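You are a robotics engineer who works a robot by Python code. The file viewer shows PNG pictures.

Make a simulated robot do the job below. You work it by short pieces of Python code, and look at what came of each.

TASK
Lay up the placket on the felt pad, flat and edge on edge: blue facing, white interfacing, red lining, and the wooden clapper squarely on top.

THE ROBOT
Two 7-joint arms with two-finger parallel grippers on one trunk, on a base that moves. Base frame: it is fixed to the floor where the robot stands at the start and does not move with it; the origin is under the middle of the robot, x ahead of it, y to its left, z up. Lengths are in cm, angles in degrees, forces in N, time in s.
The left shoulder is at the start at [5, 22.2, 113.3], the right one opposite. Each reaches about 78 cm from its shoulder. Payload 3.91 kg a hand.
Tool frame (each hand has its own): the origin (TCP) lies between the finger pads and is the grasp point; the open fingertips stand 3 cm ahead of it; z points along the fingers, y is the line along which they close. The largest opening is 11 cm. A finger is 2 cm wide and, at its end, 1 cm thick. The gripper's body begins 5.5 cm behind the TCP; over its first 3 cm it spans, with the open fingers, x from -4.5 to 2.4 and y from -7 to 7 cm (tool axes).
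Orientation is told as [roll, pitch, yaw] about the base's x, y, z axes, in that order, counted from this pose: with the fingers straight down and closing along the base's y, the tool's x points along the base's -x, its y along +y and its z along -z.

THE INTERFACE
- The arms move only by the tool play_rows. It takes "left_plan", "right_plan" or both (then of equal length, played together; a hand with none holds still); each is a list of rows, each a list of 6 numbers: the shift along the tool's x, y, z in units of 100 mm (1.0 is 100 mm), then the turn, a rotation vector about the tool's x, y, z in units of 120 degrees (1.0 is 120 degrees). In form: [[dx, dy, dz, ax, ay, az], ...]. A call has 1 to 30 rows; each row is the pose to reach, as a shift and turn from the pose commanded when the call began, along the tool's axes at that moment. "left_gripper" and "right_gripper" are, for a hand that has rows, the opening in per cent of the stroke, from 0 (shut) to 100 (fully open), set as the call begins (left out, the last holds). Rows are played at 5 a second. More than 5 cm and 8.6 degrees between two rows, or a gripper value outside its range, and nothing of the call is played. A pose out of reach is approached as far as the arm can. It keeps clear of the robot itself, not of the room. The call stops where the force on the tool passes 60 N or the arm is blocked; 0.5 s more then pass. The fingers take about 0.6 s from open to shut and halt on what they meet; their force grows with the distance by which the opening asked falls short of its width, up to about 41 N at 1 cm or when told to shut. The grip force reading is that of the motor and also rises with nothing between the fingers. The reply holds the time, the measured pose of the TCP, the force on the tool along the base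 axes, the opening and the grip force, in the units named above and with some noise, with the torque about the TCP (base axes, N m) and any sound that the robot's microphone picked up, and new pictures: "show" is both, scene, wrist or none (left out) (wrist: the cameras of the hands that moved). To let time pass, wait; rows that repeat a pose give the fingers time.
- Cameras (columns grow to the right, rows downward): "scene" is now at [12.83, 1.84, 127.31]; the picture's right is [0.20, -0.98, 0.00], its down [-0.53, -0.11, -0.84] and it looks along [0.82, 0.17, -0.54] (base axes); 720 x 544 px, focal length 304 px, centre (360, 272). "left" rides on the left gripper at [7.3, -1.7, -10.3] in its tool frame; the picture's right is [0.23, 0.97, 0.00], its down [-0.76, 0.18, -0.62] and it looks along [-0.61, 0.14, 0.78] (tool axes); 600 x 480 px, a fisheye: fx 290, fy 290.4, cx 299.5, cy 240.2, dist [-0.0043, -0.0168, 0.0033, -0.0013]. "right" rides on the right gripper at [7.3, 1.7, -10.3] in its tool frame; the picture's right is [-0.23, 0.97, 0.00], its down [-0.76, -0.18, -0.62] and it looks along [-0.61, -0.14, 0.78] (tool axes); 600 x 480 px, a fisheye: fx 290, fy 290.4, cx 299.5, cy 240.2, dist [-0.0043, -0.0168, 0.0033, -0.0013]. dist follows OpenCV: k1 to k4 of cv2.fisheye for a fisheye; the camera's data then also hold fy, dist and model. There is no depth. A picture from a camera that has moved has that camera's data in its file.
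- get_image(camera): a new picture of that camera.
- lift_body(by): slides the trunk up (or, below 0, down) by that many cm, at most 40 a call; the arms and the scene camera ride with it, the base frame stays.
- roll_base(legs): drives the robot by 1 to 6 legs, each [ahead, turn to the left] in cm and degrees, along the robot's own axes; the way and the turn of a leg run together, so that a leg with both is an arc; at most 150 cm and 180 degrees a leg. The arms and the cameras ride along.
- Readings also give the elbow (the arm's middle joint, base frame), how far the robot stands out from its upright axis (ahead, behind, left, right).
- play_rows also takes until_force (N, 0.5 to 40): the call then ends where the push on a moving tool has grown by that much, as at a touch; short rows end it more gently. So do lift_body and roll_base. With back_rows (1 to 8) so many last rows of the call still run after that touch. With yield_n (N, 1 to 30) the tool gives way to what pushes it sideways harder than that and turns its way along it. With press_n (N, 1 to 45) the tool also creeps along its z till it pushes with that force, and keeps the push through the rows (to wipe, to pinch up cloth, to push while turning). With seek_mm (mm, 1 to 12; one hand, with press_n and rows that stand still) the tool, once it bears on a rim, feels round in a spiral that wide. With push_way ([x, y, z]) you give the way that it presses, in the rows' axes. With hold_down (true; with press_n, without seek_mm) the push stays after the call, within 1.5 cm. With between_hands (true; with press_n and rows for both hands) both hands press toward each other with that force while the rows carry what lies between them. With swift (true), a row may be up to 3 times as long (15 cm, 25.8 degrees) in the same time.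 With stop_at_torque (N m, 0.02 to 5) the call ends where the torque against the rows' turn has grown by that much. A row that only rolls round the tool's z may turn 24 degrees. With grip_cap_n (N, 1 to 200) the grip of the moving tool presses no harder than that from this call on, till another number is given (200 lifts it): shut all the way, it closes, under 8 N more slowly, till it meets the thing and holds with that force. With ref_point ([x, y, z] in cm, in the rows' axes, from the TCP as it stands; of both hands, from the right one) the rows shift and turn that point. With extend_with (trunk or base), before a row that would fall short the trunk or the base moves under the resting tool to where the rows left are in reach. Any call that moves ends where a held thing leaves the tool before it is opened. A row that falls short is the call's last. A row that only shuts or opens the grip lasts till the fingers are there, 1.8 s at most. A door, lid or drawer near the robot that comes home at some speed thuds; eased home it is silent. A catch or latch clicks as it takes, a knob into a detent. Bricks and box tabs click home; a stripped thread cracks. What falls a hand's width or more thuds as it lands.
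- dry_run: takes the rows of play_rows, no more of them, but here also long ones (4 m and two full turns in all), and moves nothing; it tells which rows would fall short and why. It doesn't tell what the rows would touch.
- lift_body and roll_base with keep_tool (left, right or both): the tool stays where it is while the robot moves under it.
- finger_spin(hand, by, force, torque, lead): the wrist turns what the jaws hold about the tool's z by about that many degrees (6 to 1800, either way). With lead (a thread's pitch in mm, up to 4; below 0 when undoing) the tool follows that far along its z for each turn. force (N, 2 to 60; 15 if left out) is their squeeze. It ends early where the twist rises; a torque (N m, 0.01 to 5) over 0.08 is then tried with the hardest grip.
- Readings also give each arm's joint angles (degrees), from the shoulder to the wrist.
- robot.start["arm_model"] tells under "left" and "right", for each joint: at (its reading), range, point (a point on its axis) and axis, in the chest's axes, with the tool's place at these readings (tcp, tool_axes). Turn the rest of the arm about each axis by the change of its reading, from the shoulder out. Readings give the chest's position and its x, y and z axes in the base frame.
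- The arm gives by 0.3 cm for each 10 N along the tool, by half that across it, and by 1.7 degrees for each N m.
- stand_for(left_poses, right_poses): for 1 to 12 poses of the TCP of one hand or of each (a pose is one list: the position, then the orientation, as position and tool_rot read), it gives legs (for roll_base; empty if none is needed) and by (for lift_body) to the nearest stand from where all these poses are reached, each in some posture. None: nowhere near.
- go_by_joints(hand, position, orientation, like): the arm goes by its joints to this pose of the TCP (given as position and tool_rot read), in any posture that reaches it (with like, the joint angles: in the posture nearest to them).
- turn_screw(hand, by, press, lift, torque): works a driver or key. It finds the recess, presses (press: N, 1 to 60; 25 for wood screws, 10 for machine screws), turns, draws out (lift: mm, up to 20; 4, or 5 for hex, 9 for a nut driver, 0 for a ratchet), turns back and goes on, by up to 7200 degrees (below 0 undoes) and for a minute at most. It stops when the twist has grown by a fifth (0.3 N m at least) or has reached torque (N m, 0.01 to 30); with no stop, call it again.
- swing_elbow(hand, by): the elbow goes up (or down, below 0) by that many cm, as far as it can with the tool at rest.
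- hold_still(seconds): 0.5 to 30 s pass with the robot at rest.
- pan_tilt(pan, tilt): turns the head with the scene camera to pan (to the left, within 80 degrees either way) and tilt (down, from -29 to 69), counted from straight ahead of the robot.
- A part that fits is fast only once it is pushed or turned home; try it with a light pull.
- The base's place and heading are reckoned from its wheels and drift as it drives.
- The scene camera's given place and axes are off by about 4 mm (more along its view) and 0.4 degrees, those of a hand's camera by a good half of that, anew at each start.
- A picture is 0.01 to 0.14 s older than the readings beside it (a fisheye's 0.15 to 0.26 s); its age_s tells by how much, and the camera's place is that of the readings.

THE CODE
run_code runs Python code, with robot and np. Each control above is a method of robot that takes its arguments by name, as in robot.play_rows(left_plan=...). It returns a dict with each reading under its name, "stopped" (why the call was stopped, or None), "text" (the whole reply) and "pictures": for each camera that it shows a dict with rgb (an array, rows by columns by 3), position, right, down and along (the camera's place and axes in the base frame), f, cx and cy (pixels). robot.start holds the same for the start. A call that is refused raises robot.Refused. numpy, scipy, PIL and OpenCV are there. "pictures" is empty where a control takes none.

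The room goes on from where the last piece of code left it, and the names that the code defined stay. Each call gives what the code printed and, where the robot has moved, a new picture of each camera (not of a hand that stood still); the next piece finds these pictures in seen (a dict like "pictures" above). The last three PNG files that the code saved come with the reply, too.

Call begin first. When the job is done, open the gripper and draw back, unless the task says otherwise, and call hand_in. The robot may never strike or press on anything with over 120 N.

Request:
begin()

```text
The code runs in /workdir/runs/start0.
time_s: 0.0
left_position: [28.57, 28.39, 105.39]
left_tool_rot: [0.0, 0.0, 0.0]
left_ft_force: [-0.5, 0.5, 0.0]
left_ft_torque: [-0.02, 0.01, 0.02]
left_grip_width: 11.0
left_finger_force: 0.0
left_joint angles: [-8.7, 113.3, 26.7, 133.4, -61.8, 86.0, -130.3]
left_elbow: [8.84, 48.79, 125.62]
right_position: [40.15, -3.67, 109.9]
right_tool_rot: [-0.1, 0.0, -0.1]
right_ft_force: [0.8, -0.1, -0.1]
right_ft_torque: [0.0, 0.01, 0.02]
right_grip_width: 11.01
right_finger_force: 0.0
right_joint angles: [112.3, 20.5, -88.1, 94.4, -68.3, 97.8, -104.1]
right_elbow: [31.35, -30.83, 124.13]
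trunk travel left (down, up): [-37.5, 10.7]
robot x, y, heading: [0.2, 0.5, 0.1]
stands out: [44.7, 29.3, 56.4, 36.4]
chest position: [-0.07, 0.04, 113.3]
chest axes: [[1.0, 0.0, 0.0], [0.0, 1.0, 0.0], [0.0, 0.0, 1.0]]
head pan, tilt: [11.8, 32.8]
at 0 s; pictures: scene, right, left
```

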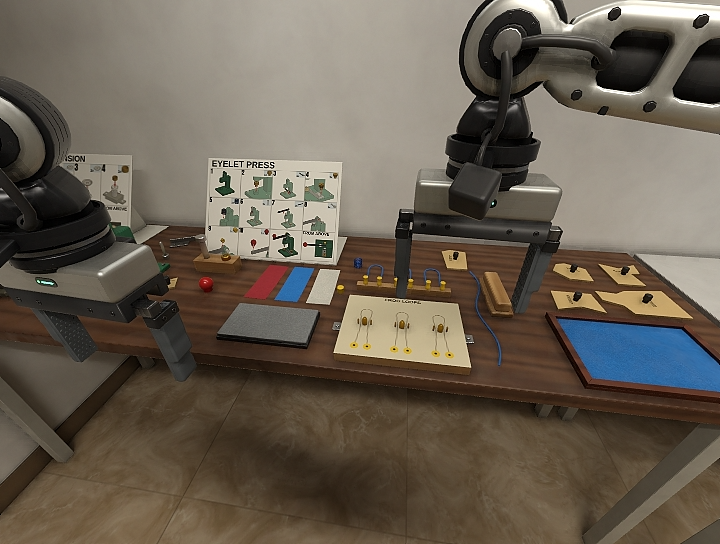

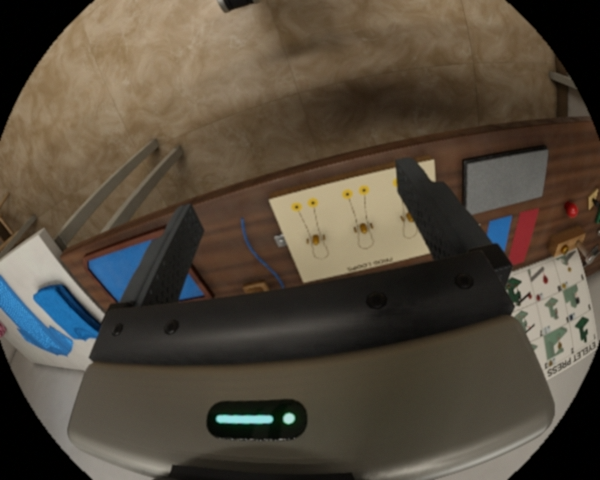

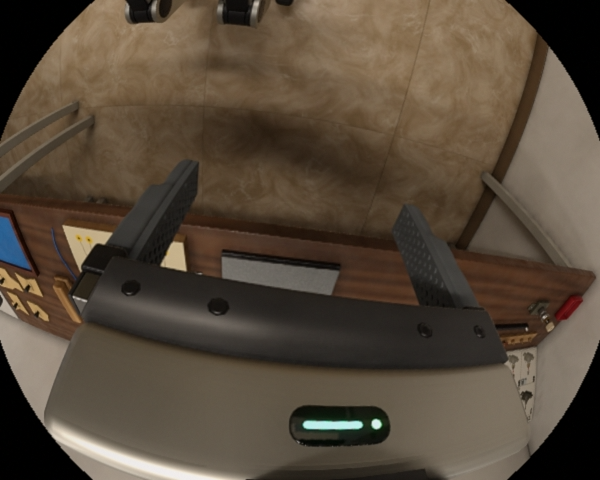

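```python
from PIL import Image
import cv2
S=robot.start
print(S.keys())
for k,p in S['pictures'].items():
    print(k,{a:b for a,b in p.items() if a!='rgb'})
im=S['pictures']['scene']['rgb']
Image.fromarray(im[230:400,190:550]).resize((1440,680),Image.LANCZOS).save('a.png')
print(S['arm_model'])
```

```text
dict_keys(['stopped', 'text', 'time_s', 'left_position', 'left_tool_rot', 'left_ft_force', 'left_ft_torque', 'left_grip_width', 'left_finger_force', 'left_joint angles', 'left_elbow', 'right_position', 'right_tool_rot', 'right_ft_force', 'right_ft_torque', 'right_grip_width', 'right_finger_force', 'right_joint angles', 'right_elbow', 'trunk travel left (down, up)', 'robot x, y, heading', 'stands out', 'chest position', 'chest axes', 'head pan, tilt', 'pictures', 'arm_model'])
scene {'position': array([ 12.83,   1.84, 127.31]), 'right': array([ 0.2045, -0.9789,  0.    ]), 'down': array([-0.5298, -0.1107, -0.8409]), 'along': array([ 0.8231,  0.172 , -0.5412]), 'f': 303.6, 'cx': 360.0, 'cy': 272.0, 'age_s': 0.139}
right {'position': array([ 32.93,  -1.91, 119.99]), 'right': array([ 0.2282,  0.9736, -0.0011]), 'down': array([ 0.7616, -0.1777,  0.6231]), 'along': array([ 0.6065, -0.1431, -0.782 ]), 'f': 290.0, 'cx': 299.5, 'cy': 240.2, 'fy': 290.4, 'dist': array([-0.0043, -0.0168,  0.0033, -0.0013]), 'model': 'fisheye', 'age_s': 0.215}
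left {'position': array([ 21.47,  26.73, 115.75]), 'right': array([-0.2287,  0.9735,  0.0023]), 'down': array([0.7615, 0.1775, 0.6235]), 'along': array([ 0.6065,  0.1444, -0.7819]), 'f': 290.0, 'cx': 299.5, 'cy': 240.2, 'fy': 290.4, 'dist': array([-0.0043, -0.0168,  0.0033, -0.0013]), 'model': 'fisheye', 'age_s': 0.192}
{'left': {'at': [-8.73, 113.31, 26.74, 133.37, -61.78, 85.97, -130.35], 'range': [[-66.0, 170.0], [-23.0, 147.0], [-147.0, 147.0], [2.0, 144.0], [-164.0, 164.0], [-115.0, 115.0], [-172.0, 172.0]], 'point': [[5.0, 15.78, 0.0], [5.0, 22.22, 0.0], [5.54, 30.42, 3.49], [8.68, 49.2, 12.19], [16.02, 43.28, 12.48], [28.67, 28.4, 11.11], [28.67, 28.4, 5.61]], 'axis': [[0.0, -1.0, 0.0], [0.9884, 0.0, -0.1518], [-0.06, -0.9184, -0.3911], [0.3203, 0.3534, -0.8789], [-0.646, 0.7601, 0.0702], [0.762, 0.6476, 0.0001], [-0.0002, 0.0, 1.0]], 'slides': [False, False, False, False, False, False, False], 'tcp': [28.67, 28.4, -7.89], 'tool_axes': [[-1.0, -0.0002, -0.0002], [-0.0002, 1.0, 0.0], [0.0002, 0.0, -1.0]]}, 'right': {'at': [112.27, 20.48, -88.1, 94.44, -68.26, 97.85, -104.12], 'range': [[-66.0, 170.0], [-23.0, 147.0], [-147.0, 147.0], [2.0, 144.0], [-164.0, 164.0], [-115.0, 115.0], [-172.0, 172.0]], 'point': [[5.0, -15.78, 0.0], [5.0, -22.22, 0.0], [12.74, -25.35, 3.17], [31.42, -30.77, 10.89], [35.44, -22.47, 12.87], [40.2, -3.66, 15.52], [40.19, -3.66, 10.02]], 'axis': [[0.0, -1.0, 0.0], [0.379, 0.0, -0.9254], [0.8669, -0.35, 0.3551], [-0.3896, -0.031, 0.9205], [0.2431, 0.9605, 0.1352], [-0.9695, 0.2453, 0.0004], [-0.0007, -0.0012, -1.0]], 'slides': [False, False, False, False, False, False, False], 'tcp': [40.18, -3.68, -3.48], 'tool_axes': [[-1.0, 0.0014, 0.0007], [0.0014, 1.0, -0.0012], [-0.0007, -0.0012, -1.0]]}}
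at 0 s; pictures: a.png
```

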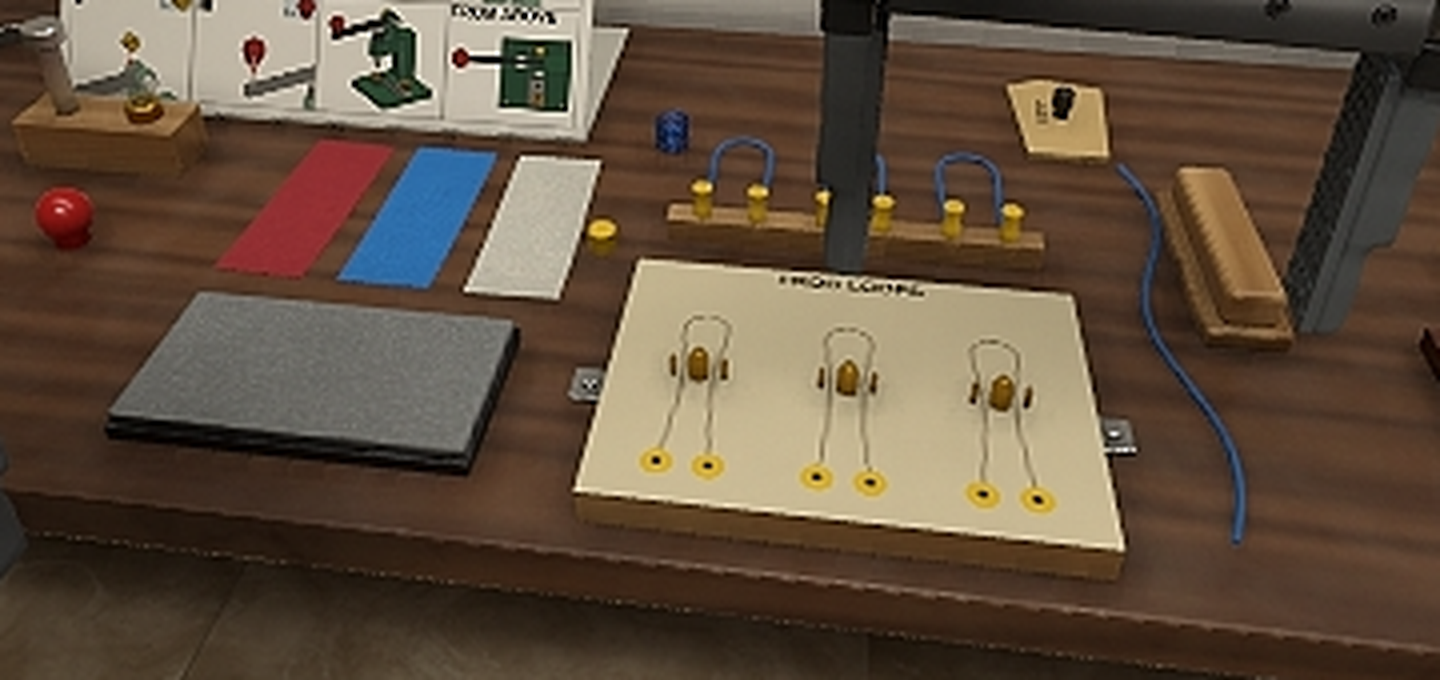

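```python
from scipy.spatial.transform import Rotation as Rot
def ray(p,u,v):
    if p.get('model')=='fisheye':
        K=np.array([[p['f'],0,p['cx']],[0,p['fy'],p['cy']],[0,0,1.]])
        xd=(u-p['cx'])/p['f']; yd=(v-p['cy'])/p['fy']; rd=np.hypot(xd,yd); th=rd; k=p['dist']
        for _ in range(20):
            th=rd/(1+k[0]*th**2+k[1]*th**4+k[2]*th**6+k[3]*th**8)
        s=np.sin(th)/max(rd,1e-9); d=np.array([xd*s,yd*s,np.cos(th)])
    else:
        d=np.array([(u-p['cx'])/p['f'],(v-p['cy'])/p['f'],1.])
    w=d[0]*np.array(p['right'])+d[1]*np.array(p['down'])+d[2]*np.array(p['along'])
    return np.array(p['position'],float),w/np.linalg.norm(w)
def onz(p,u,v,z):
    o,d=ray(p,u,v); return o+d*(z-o[2])/d[2]
def proj(p,P):
    P=np.asarray(P,float); q=P-np.array(p['position'])
    x=q@np.array(p['right']);y=q@np.array(p['down']);z=q@np.array(p['along'])
    if p.get('model')=='fisheye':
        r=np.hypot(x,y); th=np.arctan2(r,z);k=p['dist']
        td=th*(1+k[0]*th**2+k[1]*th**4+k[2]*th**6+k[3]*th**8); s=td/np.maximum(r,1e-9)
        return np.stack([p['cx']+p['f']*x*s,p['cy']+p['fy']*y*s],-1)
    return np.stack([p['cx']+p['f']*x/z,p['cy']+p['f']*y/z],-1)
def tri(obs):
    A=np.zeros((3,3));b=np.zeros(3);R=[]
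    for p,u,v in obs:
        o,d=ray(p,u,v);M=np.eye(3)-np.outer(d,d);A+=M;b+=M@o;R.append((o,M))
    X=np.linalg.solve(A,b)
    return X.round(2),[round(float(np.linalg.norm(M@(X-o))),2) for o,M in R]
def ortho(p,x0,x1,y0,y1,z,ppc=20,grid=5,name=None):
    xs=x1-(np.arange(int((x1-x0)*ppc))+.5)/ppc; ys=y1-(np.arange(int((y1-y0)*ppc))+.5)/ppc
    X,Y=np.meshgrid(xs,ys,indexing='ij'); P=np.stack([X,Y,np.full_like(X,z)],-1)
    uv=proj(p,P).astype(np.float32)
    im=cv2.remap(np.ascontiguousarray(p['rgb']),uv[...,0],uv[...,1],cv2.INTER_CUBIC)
    if grid:
        im=im.copy()
        for x in np.arange(np.ceil(x0/grid)*grid,x1,grid):
            r=int((x1-x)*ppc); cv2.putText(im,'%g'%x,(2,r),0,0.45,(255,255,0),1)
            for y in np.arange(np.ceil(y0/grid)*grid,y1,grid):
                cv2.drawMarker(im,(int((y1-y)*ppc),r),(0,255,0),cv2.MARKER_CROSS,7,1)
        for y in np.arange(np.ceil(y0/grid)*grid,y1,grid):
            cv2.putText(im,'%g'%y,(int((y1-y)*ppc),12),0,0.45,(255,255,0),1)
    if name: Image.fromarray(im).save(name)
    return im
def crop(p,u0,v0,u1,v1,s,name):
    Image.fromarray(p['rgb'][v0:v1,u0:u1]).resize(((u1-u0)*s,(v1-v0)*s),Image.BICUBIC).save(name)
P=S['pictures']
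print(tri([(P['scene'],190+656/4,230+460/4),(P['right'],400,184)]))
print(tri([(P['scene'],190+1038/4,230+499/4),(P['right'],296.5,207)]))
print('pad',tri([(P['scene'],190+108/4,230+414/4),(P['right'],547,150),(P['left'],339,268)]))
print('pad',tri([(P['scene'],190+470/4,230+447/4),(P['right'],465,162),(P['left'],222,255)]))
print('red',tri([(P['scene'],190+219/4,230+268/4),(P['right'],538,209)]))
print('blue',tri([(P['scene'],190+339/4,230+279/4),(P['right'],512,215)]))
ortho(P['scene'],35,95,-30,60,76,12,5,'a.png');
```

```text
(array([58.31, 11.29, 77.67]), [1.54, 1.54])
(array([55.36, -7.14, 82.96]), [0.53, 0.53])
pad (array([53.51, 41.47, 80.19]), [0.61, 0.45, 0.17])
pad (array([54.41, 21.32, 80.74]), [0.62, 0.79, 0.18])
red (array([69.77, 45.13, 77.42]), [0.33, 0.33])
blue (array([69.26, 36.07, 78.27]), [0.39, 0.39])
at 0 s; pictures: a.png
```

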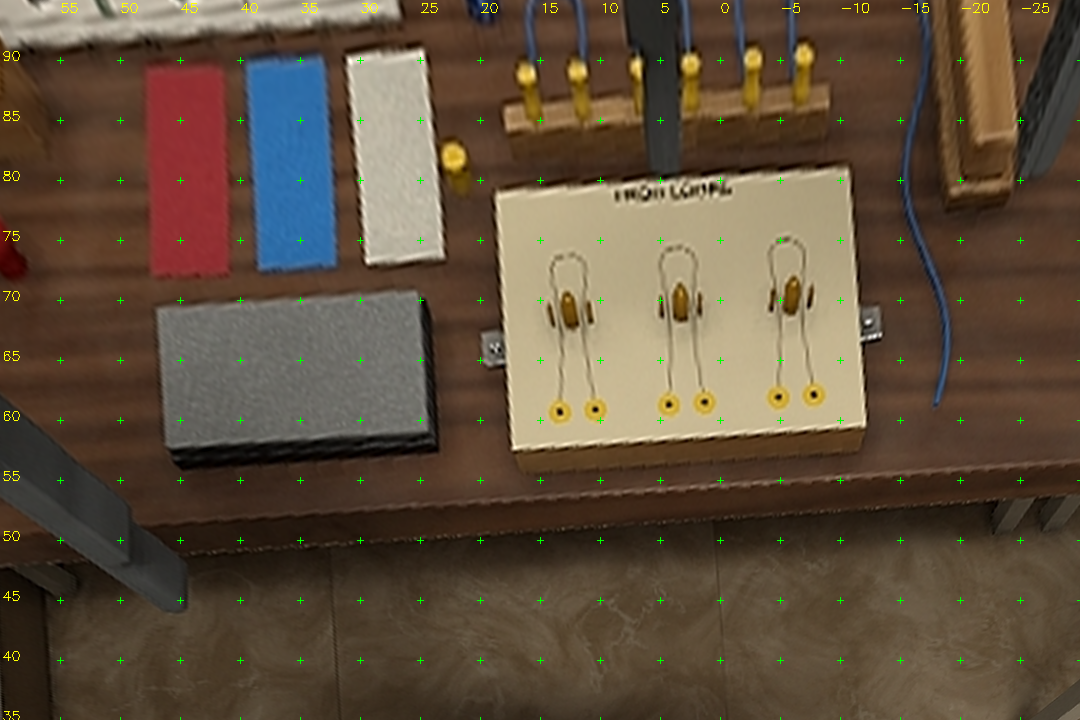

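```python
r=robot.stand_for(left_poses=[[84,42,82,0,0,0],[84,25,82,0,0,0],[70,25,82,0,0,0],[59,32,84,0,0,90],[59,32,84,0,0,-90]])
print(r['text'])
r=robot.stand_for(right_poses=[[82,-19,82,0,0,0],[59,32,86,0,0,90]])
print(r['text'])
r=robot.pan_tilt(pan=0,tilt=69)
print(r['text'])
```

```text
legs: [[30.0, 0.0], [0.0, -15.0]]
by: -10.0
legs: [[0.0, 26.6], [33.54, 0.0], [0.0, -11.6]]
by: 0.0
time_s: 1.4
left_position: [28.57, 28.39, 105.39]
left_tool_rot: [0.0, 0.0, 0.0]
left_ft_force: [-0.2, -0.1, 1.0]
left_ft_torque: [-0.03, 0.0, -0.03]
left_grip_width: 11.0
left_finger_force: 0.1
left_joint angles: [-8.7, 113.3, 26.7, 133.4, -61.8, 86.0, -130.3]
left_elbow: [8.84, 48.79, 125.62]
right_position: [40.15, -3.67, 109.9]
right_tool_rot: [-0.1, 0.0, -0.1]
right_ft_force: [0.0, 0.2, 0.1]
right_ft_torque: [-0.01, 0.0, -0.01]
right_grip_width: 11.01
right_finger_force: 0.2
right_joint angles: [112.3, 20.5, -88.1, 94.4, -68.3, 97.8, -104.1]
right_elbow: [31.35, -30.83, 124.13]
trunk travel left (down, up): [-37.5, 10.7]
robot x, y, heading: [0.2, 0.5, 0.1]
stands out: [44.7, 29.3, 56.4, 36.4]
chest position: [-0.07, 0.04, 113.3]
chest axes: [[1.0, 0.0, 0.0], [0.0, 1.0, 0.0], [0.0, 0.0, 1.0]]
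head pan, tilt: [-0.1, 68.7]
at 1 s; pictures: scene
```

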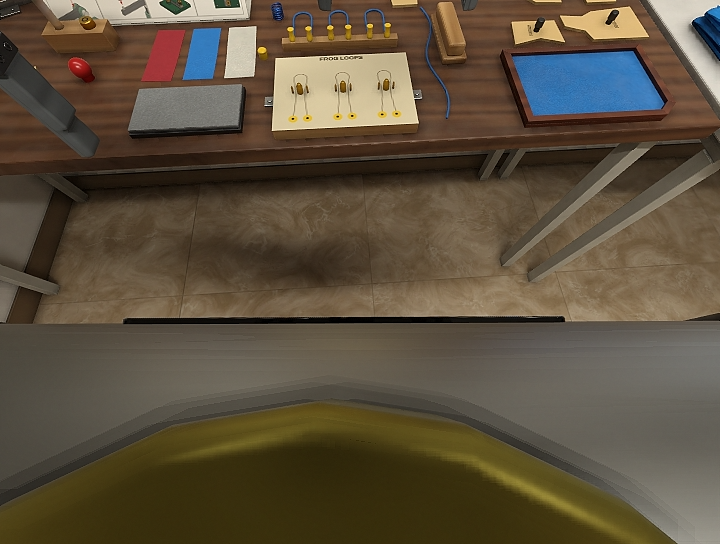

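```python
for uv in [(150,22),(240,25),(285,5)]:
    print(onz(P['left'],*uv,5).round(1), onz(P['left'],*uv,15).round(1))
print(onz(P['right'],235,8,5).round(1))
sc=seen['scene']
for uv in [(505,265),(530,280),(55,290),(85,200)]:
    print('leg',onz(sc,*uv,0).round(1))
print(tri([(P['scene'],190+219/4,230+268/4),(P['right'],538,209),(sc,142,81)]))
for uv in [(130,165),(360,143),(600,130)]:
    print('edge',onz(sc,*uv,78.5).round(1))
```

```text
[ 17.3 -32.2   5. ] [ 17.7 -26.9  15. ]
[17.2  4.3  5. ] [17.6  6.3 15. ]
[ 6.8 18.4  5. ] [ 8.1 19.1 15. ]
[ 10.9 -21.2   5. ]
leg [ 60.6 -63.4   0. ]
leg [ 53.6 -72.9   0. ]
leg [ 49.3 129.1   0. ]
leg [ 94.3 131.1   0. ]
(array([69.46, 44.94, 77.89]), [0.14, 0.53, 0.4])
edge [47.5 41.5 78.5]
edge [52.6 -0.  78.5]
edge [ 55.8 -45.7  78.5]
at 1 s; pictures: none, as the robot has not moved
```

```python
robot.pan_tilt(pan=10,tilt=45)
r=robot.roll_base(legs=[[0,18],[26,0],[0,-14]])
print(r['text'])
```

```text
time_s: 6.7
left_position: [51.3, 38.26, 105.49]
left_tool_rot: [0.0, 0.0, 3.9]
left_ft_force: [0.3, 1.1, -0.1]
left_ft_torque: [-0.01, -0.02, 0.02]
left_grip_width: 11.0
left_finger_force: 0.0
left_joint angles: [-8.9, 113.5, 26.8, 133.3, -61.7, 85.8, -130.4]
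left_elbow: [30.19, 57.88, 125.72]
right_position: [64.9, 6.98, 109.94]
right_tool_rot: [0.0, 0.0, 3.8]
right_ft_force: [-0.5, 0.1, -0.3]
right_ft_torque: [-0.03, -0.01, 0.04]
right_grip_width: 11.01
right_finger_force: 0.0
right_joint angles: [112.2, 20.5, -88.0, 94.5, -68.3, 97.9, -104.0]
right_elbow: [58.48, -20.66, 124.34]
trunk travel left (down, up): [-37.5, 10.7]
robot x, y, heading: [24.52, 7.91, 4.1]
stands out: [44.7, 29.3, 56.4, 36.4]
chest position: [24.55, 8.0, 113.18]
chest axes: [[0.9977, 0.0673, 0.0], [-0.0673, 0.9977, 0.0002], [0.0, -0.0002, 1.0]]
head pan, tilt: [10.0, 45.0]
at 7 s; pictures: scene, right, left
```

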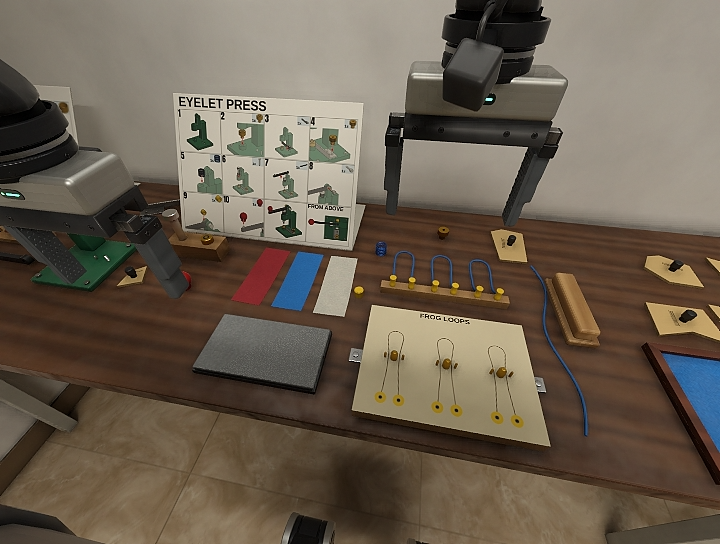

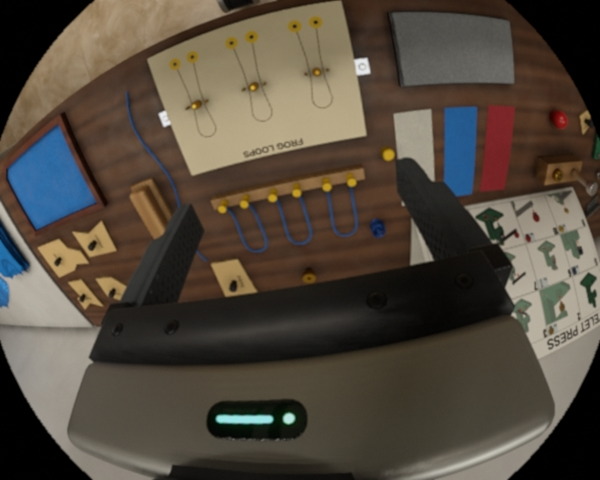

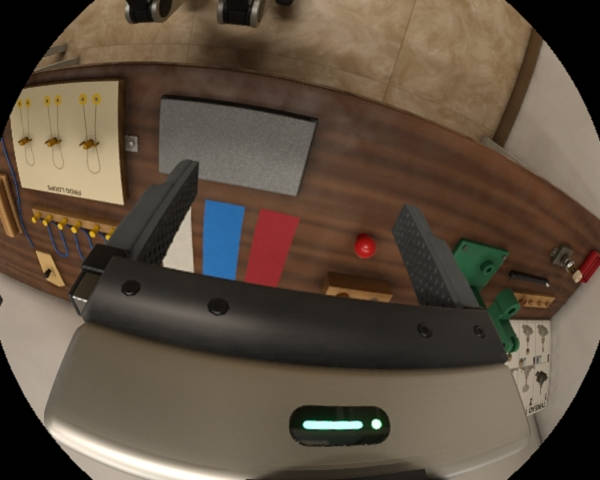

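```python
R0=np.diag([-1.,1,-1])
def Rof(rpy): return Rot.from_euler('xyz',rpy,degrees=True).as_matrix()@R0
def rpyof(R): return Rot.from_matrix(R@R0).as_euler('xyz',degrees=True)
last=r
def upd(r):
    global last
    last=r; return r
def brief(r,h):
    print(h,'t',r['time_s'],'pos',r[h+'_position'],'rot',r[h+'_tool_rot'],'F',r[h+'_ft_force'],'T',r[h+'_ft_torque'],'w',r[h+'_grip_width'],'ff',r[h+'_finger_force'],'stop',r['stopped'])
def mkrows(p0,Ra,wps,step=3.0,astep=7.5,smooth=False):
    rows=[];p=np.array(p0,float);R=Ra
    for pos,rpy in wps:
        pos=np.array(pos,float);Rt=Rof(rpy) if np.ndim(rpy)==1 else rpy
        rv=Rot.from_matrix(R.T@Rt).as_rotvec()
        n=max(1,int(np.ceil(max(np.linalg.norm(pos-p)/step,np.degrees(np.linalg.norm(rv))/astep))))
        for i in range(1,n+1):
            s=i/n
            pi=p+(pos-p)*s;Ri=R@Rot.from_rotvec(rv*s).as_matrix()
            rows.append(list(Ra.T@(pi-p0)/10)+list(np.degrees(Rot.from_matrix(Ra.T@Ri).as_rotvec())/120))
        p=pos;R=Rt
    return [[float(x) for x in q] for q in rows]
def cur(h): return np.array(last[h+'_position'],float),Rof(last[h+'_tool_rot'])
def path(h,wps,grip=None,step=3.0,astep=7.5,hold=0,quiet=False,**kw):
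    p0,Ra=cur(h)
    rows=mkrows(p0,Ra,wps,step,astep); rows+= [rows[-1]]*hold
    assert len(rows)<=30,len(rows)
    a={h+'_plan':rows}
    if grip is not None:a[h+'_gripper']=grip
    r=upd(robot.play_rows(**a,**kw))
    if not quiet: brief(r,h)
    return r
def move(h,pos,rpy,**kw): return path(h,[(pos,rpy)],**kw)
def dry(h,wps):
    p0,Ra=cur(h); rows=mkrows(p0,Ra,wps,15,45)
    print(robot.dry_run(**{h+'_plan':rows})['text'])
def pic(c):
    r=robot.get_image(camera=c); return r['pictures'][c]
A=dict(seen)
print('padNL',tri([(A['scene'],192.5,366),(A['right'],511,21),(A['left'],317,121)]))
print('padFL',tri([(A['scene'],224,314),(A['right'],514,83),(A['left'],297,195)]))
print('padNR',tri([(A['scene'],315,388),(A['right'],393,13),(A['left'],162,99)]))
print('redNL',tri([(A['scene'],232,300),(A['right'],515,107),(A['left'],299,217)]))
print('blueNL',tri([(A['scene'],271,306),(A['right'],478,107),(A['left'],245,206)]))
print('blueFL',tri([(A['scene'],298,251.5),(A['right'],473,194)]))
ortho(A['scene'],48,95,-30,60,78.2,12,5,'a.png');
dry('left',[([70,33,98],[0,0,4])])
```

```text
padNL (array([52.58, 40.76, 81.34]), [0.48, 0.39, 0.18])
padFL (array([63.11, 41.53, 81.03]), [0.62, 0.57, 0.1])
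padNR (array([54.03, 21.11, 81.18]), [0.39, 0.42, 0.05])
redNL (array([67.52, 43.16, 79.48]), [0.47, 0.41, 0.1])
blueNL (array([67.84, 34.94, 79.68]), [0.53, 0.45, 0.1])
blueFL (array([85.11, 36.86, 78.25]), [0.43, 0.43])
every row is in reach
at 7 s; pictures: scene, a.png
```

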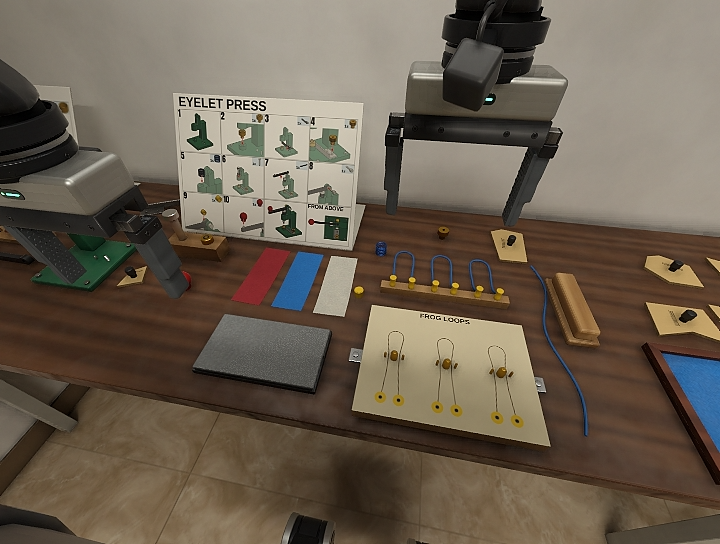

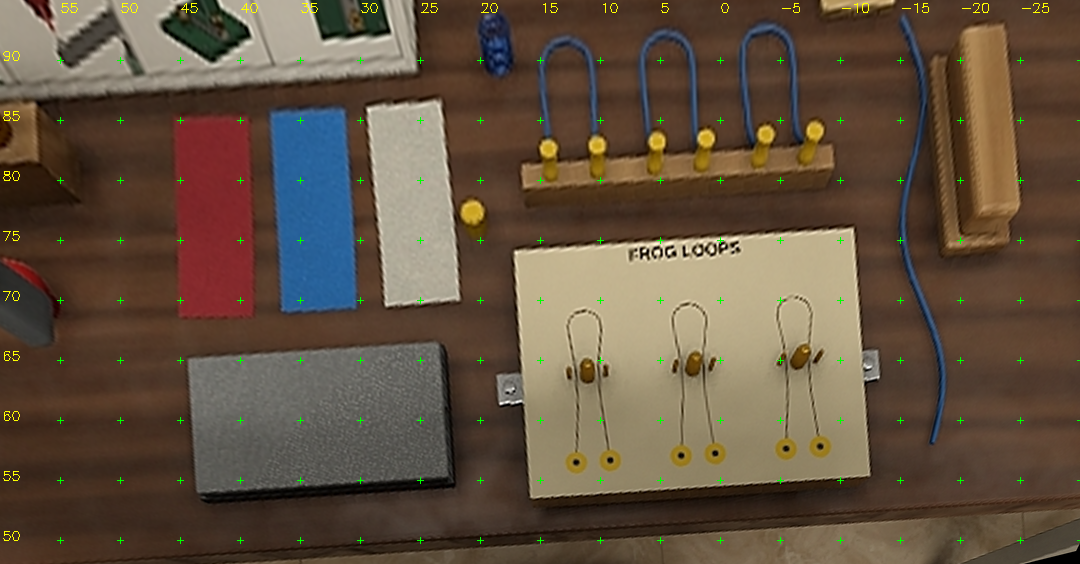

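```python
print('sign top',tri([(A['scene'],364,103),(P['scene'],342,162)]),tri([(A['scene'],174,93),(P['scene'],208,158)]))
print('sign bottom',onz(A['scene'],351,250,79.5),onz(A['scene'],181,232,79.5))
r=path('left',[([62,35,104],[0,0,4]),([74,33,97],[0,0,4])],hold=2)
print(r['text'])
```

```text
sign top (array([ 99.25,  25.  , 107.  ]), [0.13, 0.13]) (array([101.67,  69.78, 105.47]), [0.06, 0.06])
sign bottom [87.60014361 24.95671217 79.5       ] [84.12111447 67.38509116 79.5       ]
left t 9.1 pos [74.13, 33.15, 96.83] rot [0.0, 0.0, 3.8] F [0.3, -0.2, 0.3] T [0.02, -0.01, 0.0] w 11.0 ff 0.0 stop None
time_s: 9.1
left_position: [74.13, 33.15, 96.83]
left_tool_rot: [0.0, 0.0, 3.8]
left_ft_force: [0.3, -0.2, 0.3]
left_mean force: [0.69, -0.38, 0.31]
left_ft_torque: [0.02, -0.01, 0.0]
left_grip_width: 11.0
left_finger_force: 0.0
left_joint angles: [-61.5, 147.0, 49.5, 84.2, -62.5, 70.8, -142.2]
left_elbow: [50.46, 46.89, 124.62]
right_position: [64.87, 6.97, 109.96]
right_tool_rot: [0.0, 0.0, 3.8]
right_ft_force: [0.2, 0.1, 0.4]
right_mean force: [0.0, -0.16, 0.51]
right_ft_torque: [-0.02, -0.01, 0.0]
right_grip_width: 11.01
right_finger_force: 0.1
right_joint angles: [112.2, 20.5, -88.0, 94.5, -68.3, 97.9, -104.1]
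right_elbow: [58.06, -20.47, 124.29]
left joints allow a turn about the tool's z of: [30.0, -310.0]
trunk travel left (down, up): [-37.5, 10.7]
robot x, y, heading: [24.52, 7.91, 4.0]
stands out: [55.8, 29.3, 44.6, 36.4]
chest position: [24.52, 8.0, 113.17]
chest axes: [[0.9978, 0.0669, 0.0003], [-0.0669, 0.9978, 0.0002], [-0.0003, -0.0002, 1.0]]
head pan, tilt: [10.0, 45.0]
at 9 s; pictures: scene, left
```

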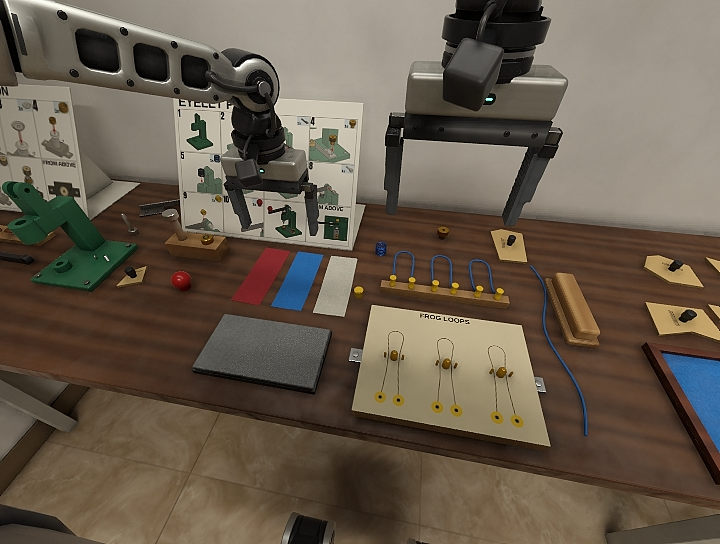

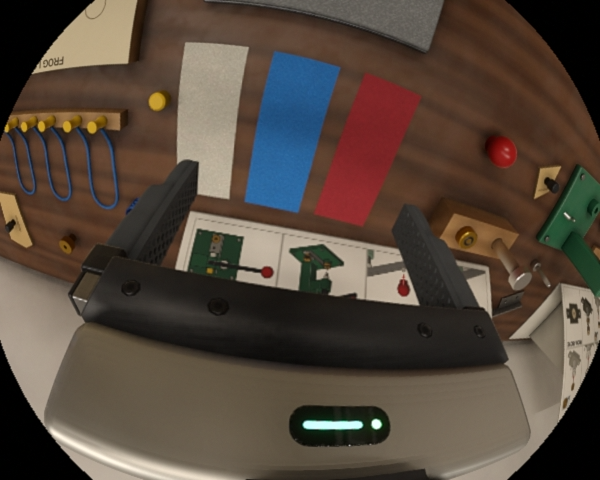

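```python
B=dict(seen)
ortho(B['left'],60,92,15,55,79.5,25,5,'a.png');
r=upd(robot.swing_elbow(hand='left',by=-8)); print(r['left_joint angles'],r['left_elbow'])
r=path('left',[([64,47,92],[0,0,4]),([62,48,85.5],[0,0,4])],grip=0,hold=2)
r=move('left',[62,48,80.5],[0,0,4],step=0.25,until_force=3)
print(r['text'])
r=upd(robot.hold_still(seconds=0.6)); brief(r,'left'); print(r.get('left_mean force'))
```

```text
[-65.3, 144.4, 56.3, 84.3, -67.5, 74.6, -140.3] [50.1, 47.96, 122.59]
left t 12.1 pos [61.91, 47.76, 85.46] rot [0.1, -0.2, 3.8] F [-0.8, 0.2, -0.4] T [0.0, -0.01, 0.03] w 0.0 ff 31.7 stop None
left t 15.1 pos [61.97, 47.86, 83.07] rot [-0.2, 0.1, 4.1] F [-0.5, 0.3, 0.0] T [-0.01, 0.02, 0.0] w 0.0 ff 31.9 stop stopped in row 12 (left hand): the force on the tool changed by as much as was asked; the commanded pose now lies on the row's line, as far along as the tool got
time_s: 15.1
left_position: [61.97, 47.86, 83.07]
left_tool_rot: [-0.2, 0.1, 4.1]
left_ft_force: [-0.5, 0.3, 0.0]
left_ft_torque: [-0.01, 0.02, 0.0]
left_grip_width: 0.0
left_finger_force: 31.9
left_joint angles: [-58.9, 121.4, 24.8, 102.7, -80.1, 50.4, -148.3]
left_elbow: [41.29, 56.43, 120.15]
right_position: [64.89, 6.98, 109.94]
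right_tool_rot: [0.0, 0.0, 3.8]
right_ft_force: [1.1, 0.7, 0.9]
right_ft_torque: [-0.02, 0.0, -0.03]
right_grip_width: 11.01
right_finger_force: 0.0
right_joint angles: [112.2, 20.5, -88.0, 94.5, -68.3, 97.9, -104.1]
right_elbow: [58.19, -20.59, 123.99]
left joints allow a turn about the tool's z of: [20.0, -340.0]
trunk travel left (down, up): [-37.5, 10.8]
robot x, y, heading: [24.52, 7.91, 4.0]
stands out: [45.0, 29.3, 54.4, 36.4]
chest position: [24.75, 8.05, 113.28]
chest axes: [[0.9978, 0.0669, 0.0], [-0.0669, 0.9978, 0.0], [0.0, 0.0, 1.0]]
head pan, tilt: [10.0, 45.0]
stopped in row 12 (left hand): the force on the tool changed by as much as was asked; the commanded pose now lies on the row's line, as far along as the tool got
left t 15.7 pos [61.97, 47.86, 83.07] rot [-0.2, 0.1, 4.1] F [0.1, 0.4, 0.6] T [-0.01, -0.01, -0.01] w 0.0 ff 32.0 stop None
[-0.23, 0.13, 0.16]
at 16 s; pictures: scene, left, a.png
```

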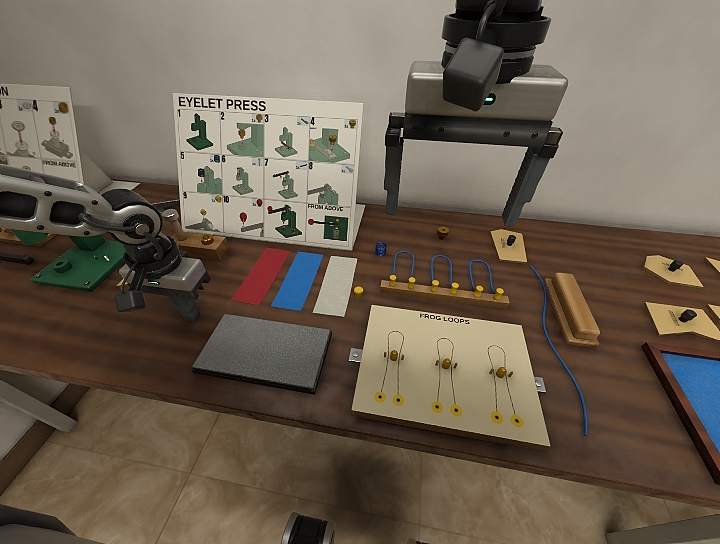

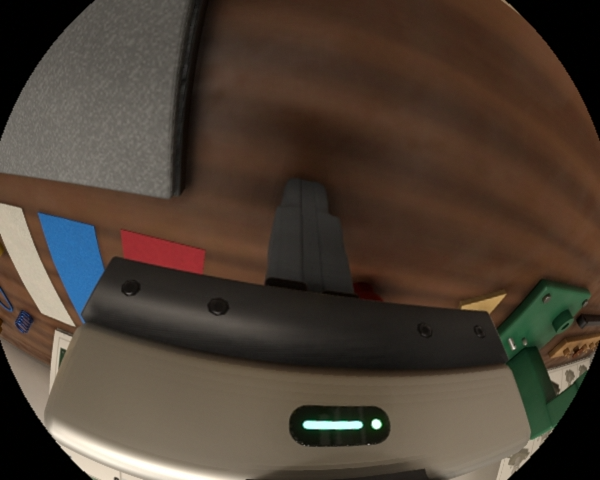

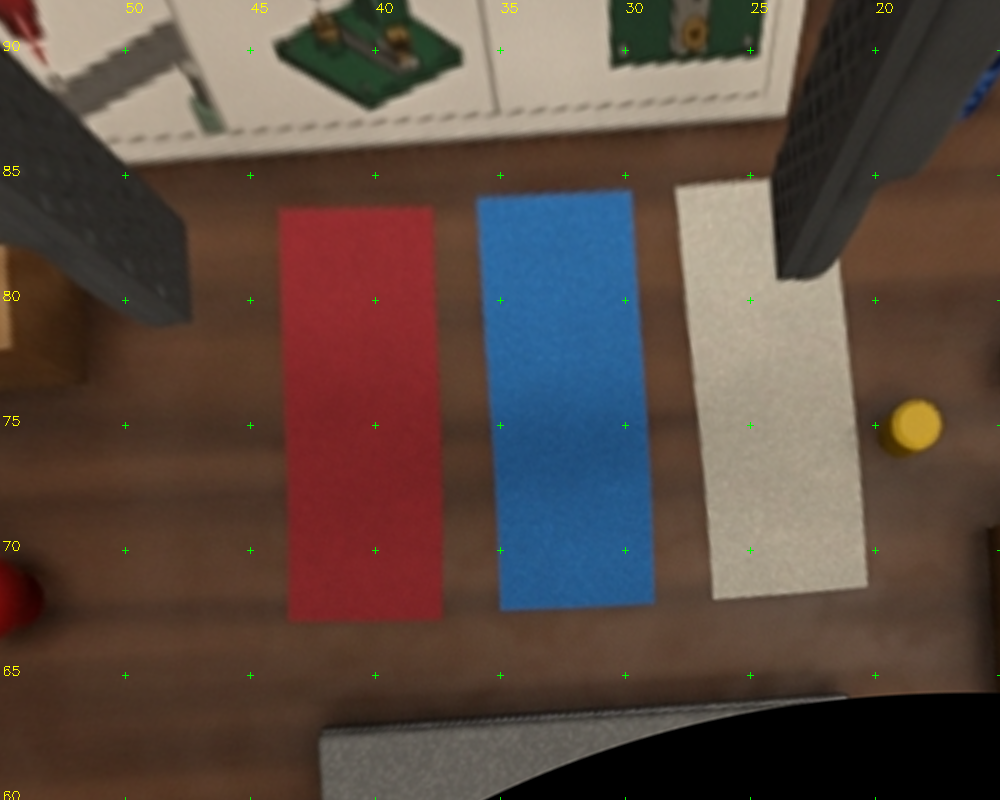

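```python
r=upd(robot.play_rows(left_plan=[[0]*6]*8,press_n=4)); brief(r,'left'); print(r.get('left_mean force'))
r=path('left',[([62,48,88],[0,0,4]),([58.5,31,88],[0,0,4]),([58.5,31,86],[0,0,4])],hold=2)
r=move('left',[58.5,31,83.5],[0,0,4],step=0.15,until_force=3)
r=upd(robot.play_rows(left_plan=[[0]*6]*8,press_n=4)); brief(r,'left'); print(r.get('left_mean force'))
r=path('left',[([58.5,31,90],[0,0,4])],hold=1)
r=path('left',[([62,31,99],[0,0,4])],hold=3,grip=100)
```

```text
left t 17.4 pos [61.96, 47.86, 83.07] rot [-0.2, 0.0, 4.1] F [-1.8, 0.6, 4.9] T [0.01, 0.01, 0.05] w 0.0 ff 31.7 stop None
[-0.95, 0.6, 4.03]
left t 19.9 pos [58.48, 30.89, 85.68] rot [-0.2, 0.1, 4.1] F [1.1, -0.3, -0.4] T [0.01, -0.03, -0.01] w 0.0 ff 31.3 stop None
left t 22.1 pos [58.68, 31.18, 84.84] rot [-0.2, 0.1, 4.1] F [1.5, 0.2, -0.4] T [0.01, 0.02, 0.0] w 0.0 ff 31.2 stop stopped in row 9 (left hand): the force on the tool changed by as much as was asked; the commanded pose now lies on the row's line, as far along as the tool got
left t 23.9 pos [58.68, 31.17, 84.84] rot [-0.2, 0.0, 4.1] F [-0.5, 0.3, 2.1] T [0.0, -0.04, 0.01] w 0.0 ff 31.5 stop None
[-0.32, 0.66, 3.9]
left t 24.9 pos [58.39, 30.93, 89.71] rot [0.3, 0.0, 3.7] F [-0.7, 0.3, -1.3] T [0.01, 0.02, 0.03] w 0.0 ff 31.8 stop None
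left t 26.3 pos [62.06, 31.12, 99.09] rot [0.4, 0.0, 4.1] F [0.8, -0.3, -0.6] T [0.0, -0.03, 0.02] w 10.96 ff 0.0 stop None
at 26 s; pictures: scene, left
```

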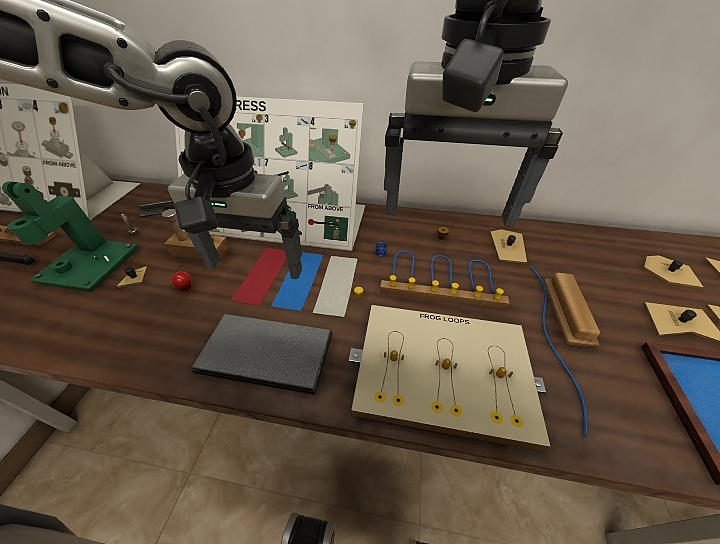

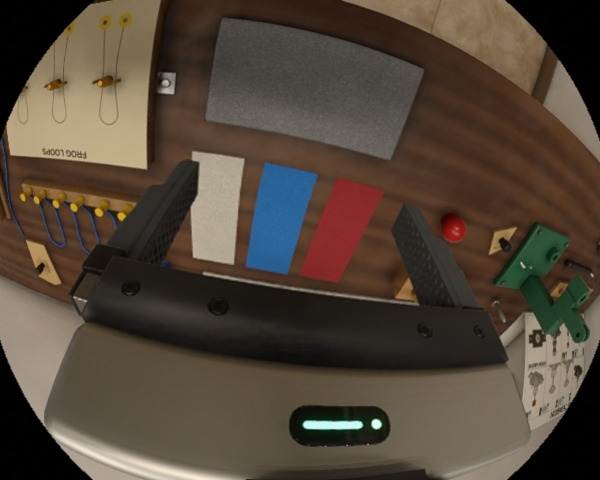

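```python
C=dict(seen)
ZT=80.05;ZP=81.83
def mask(im,col):
    hsv=cv2.cvtColor(cv2.GaussianBlur(im,(0,0),1.5),cv2.COLOR_RGB2HSV).astype(int);H,Sa,V=hsv[...,0],hsv[...,1],hsv[...,2]
    f=cv2.GaussianBlur(im,(0,0),1.5).astype(float);R_,G_,B_=f[...,0],f[...,1],f[...,2]
    if col=='blue': m=(B_-R_)>35
    if col=='red': m=((R_-G_)>0.52*R_)&((H<4)|(H>170))&(R_>60)
    if col=='white': m=(B_>100)&(Sa<70)&(G_>115)
    if col=='pad': m=(Sa<55)&(V>55)&(V<150)
    return cv2.morphologyEx(m.astype(np.uint8),cv2.MORPH_OPEN,np.ones((5,5),np.uint8))
def rect(p,col,z,seed,box=(48,92,12,52),ppc=25,pr=True):
    x0,x1,y0,y1=box
    im=ortho(p,x0,x1,y0,y1,z,ppc,0); m=mask(im,col)
    n,lab,st,ce=cv2.connectedComponentsWithStats(m)
    i=lab[int((x1-seed[0])*ppc),int((y1-seed[1])*ppc)]
    if i==0: i=1+np.argmax(st[1:,4])
    cs,_=cv2.findContours((lab==i).astype(np.uint8),cv2.RETR_EXTERNAL,cv2.CHAIN_APPROX_NONE)
    c=max(cs,key=len)[:,0,:].astype(float)
    pts=np.stack([x1-(c[:,1]+.5)/ppc,y1-(c[:,0]+.5)/ppc],1)
    (cx,cy),(w,h),a=cv2.minAreaRect(pts.astype(np.float32))
    if w<h: w,h,a=h,w,a+90
    a=(a+45)%180-45
    ce=np.array([cx,cy])
    for _ in range(3):
        u=np.array([np.cos(np.radians(a)),np.sin(np.radians(a))]);v=np.array([-u[1],u[0]])
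        s=(pts-ce)@u;t=(pts-ce)@v
        e1=(abs(s)<w/2-0.7)&(abs(t-h/2)<0.6);e2=(abs(s)<w/2-0.7)&(abs(t+h/2)<0.6)
        e3=(abs(t)<h/2-0.7)&(abs(s-w/2)<0.6);e4=(abs(t)<h/2-0.7)&(abs(s+w/2)<0.6)
        try:
            k1=np.polyfit(s[e1],t[e1],1);k2=np.polyfit(s[e2],t[e2],1)
            s3=np.median(s[e3]);s4=np.median(s[e4])
        except Exception as ex: break
        ce=ce+v*(k1[1]+k2[1])/2+u*(s3+s4)/2;h=k1[1]-k2[1];w=s3-s4;a+=np.degrees((k1[0]+k2[0])/2)
    if pr:print(col,'c',ce.round(2),'L %.2f W %.2f ang %.2f'%(w,h,a))
    return ce,w,h,a
for nm,p in [('B',B['left']),('C',C['left']),('Ar',A['right']),('sc',A['scene'])]:
    print(nm)
    for col,sd,z in [('red',(75,40.5),ZT+.1),('blue',(75,32),ZT+.1),('white',(75,23.5),ZT+.1),('pad',(58,31),ZP)]:
        try: rect(p,col,z,sd)
        except Exception as e: print(col,e)
ortho(C['left'],48,88,12,52,ZP,25,5,'a.png');
```

```text
B
red c [75.22 40.29] L 16.12 W 5.99 ang 1.60
blue c [75.76 32.28] L 16.16 W 6.00 ang 3.54
white c [76.3  24.24] L 16.18 W 6.01 ang 5.60
numpy/_core/fromnumeric.py:3860: RuntimeWarning: Mean of empty slice.
  return _methods._mean(a, axis=axis, dtype=dtype,
numpy/_core/_methods.py:144: RuntimeWarning: invalid value encountered in scalar divide
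  ret = ret.dtype.type(ret / rcount)
pad c [nan nan] L nan W 3.57 ang 106.37
C
red c [75.28 40.38] L 16.08 W 5.97 ang 1.52
blue c [75.83 32.39] L 16.11 W 6.00 ang 3.51
white c [76.37 24.44] L 16.09 W 5.88 ang 4.61
pad c [58.35 31.35] L 19.41 W 10.43 ang 93.79
Ar
red c [75.18 39.09] L 15.88 W 5.90 ang 1.50
blue c [75.71 31.25] L 15.97 W 5.93 ang 3.59
white c [73.93 23.15] L 11.33 W 5.88 ang 5.66
pad c [58.48 30.16] L 19.23 W 10.39 ang 93.59
sc
red c [75.27 40.8 ] L 16.01 W 5.98 ang 1.72
blue c [75.8  32.85] L 16.06 W 5.99 ang 3.62
white c [76.33 24.89] L 15.97 W 5.98 ang 5.70
pad c [58.38 31.71] L 19.40 W 10.35 ang 93.75
at 26 s; pictures: a.png
```

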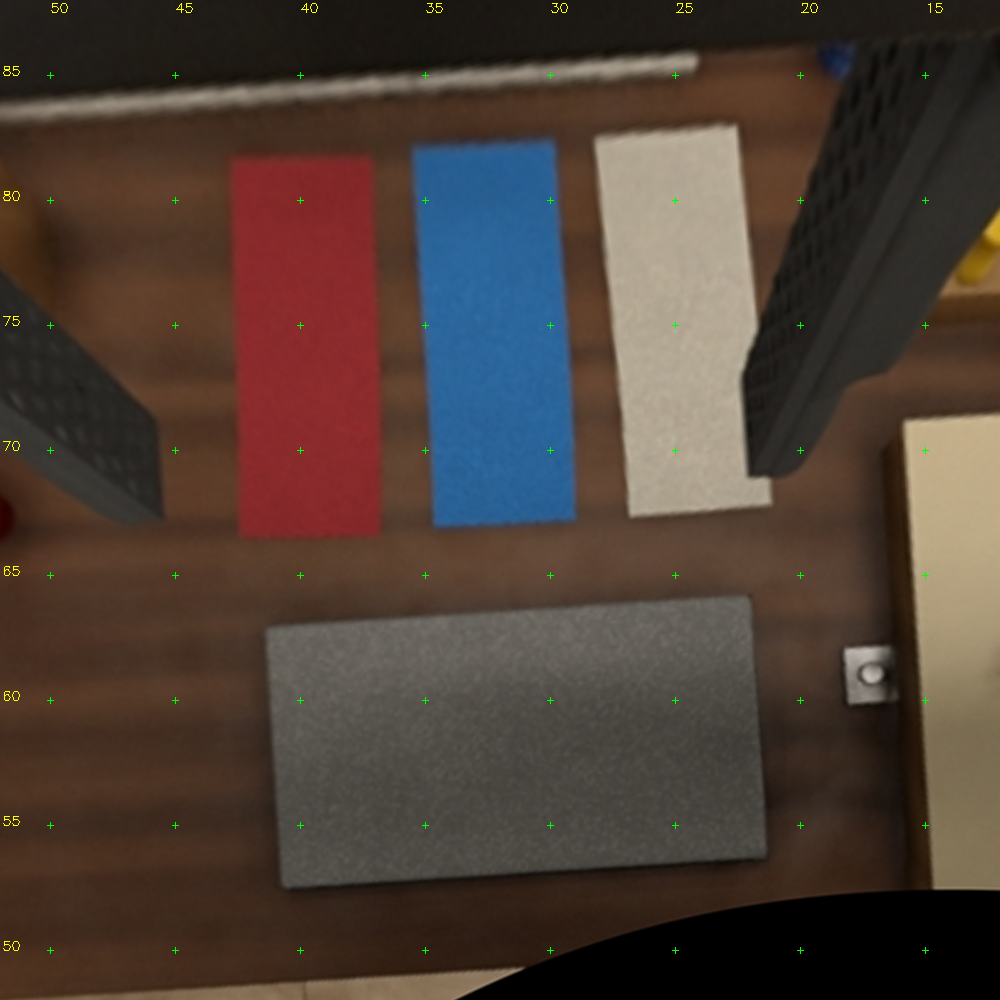

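```python
def goto(h,pos,rpy,grip=None,**kw):
    r=move(h,pos,rpy,grip=grip,hold=2,quiet=True,**kw)
    for _ in range(2):
        p,R=cur(h)
        e=np.linalg.norm(p-np.array(pos));ea=np.degrees(Rot.from_matrix(R.T@Rof(rpy)).magnitude())
        if r['stopped'] or (e<0.08 and ea<0.25): break
        r=move(h,pos,rpy,hold=2,quiet=True)
    brief(r,h); return r
r=goto('left',[75.8,32.33,90],[0,0,3.5],grip=30)
r=goto('left',[75.8,32.33,84.2],[0,0,3.5])
print(r['left_joint angles'])
D=pic('left'); rect(D,'blue',ZT+.1,(70,32))
ortho(D,64,88,20,45,ZT+.1,40,5,'a.png');
```

```text
left t 28.7 pos [72.95, 32.1, 91.87] rot [-0.7, -0.1, 3.6] F [-0.2, 0.5, 0.7] T [0.01, -0.03, 0.0] w 3.36 ff 0.0 stop None
left t 30.2 pos [72.93, 32.18, 91.39] rot [-0.6, -0.6, 3.7] F [0.2, -0.6, -0.5] T [-0.05, -0.02, -0.03] w 3.36 ff 0.0 stop None
[-66.2, 146.7, 47.8, 88.5, -67.1, 63.0, -137.9]
blue c [76.02 32.61] L 16.25 W 6.00 ang 3.76
at 30 s; pictures: scene, left, a.png
```

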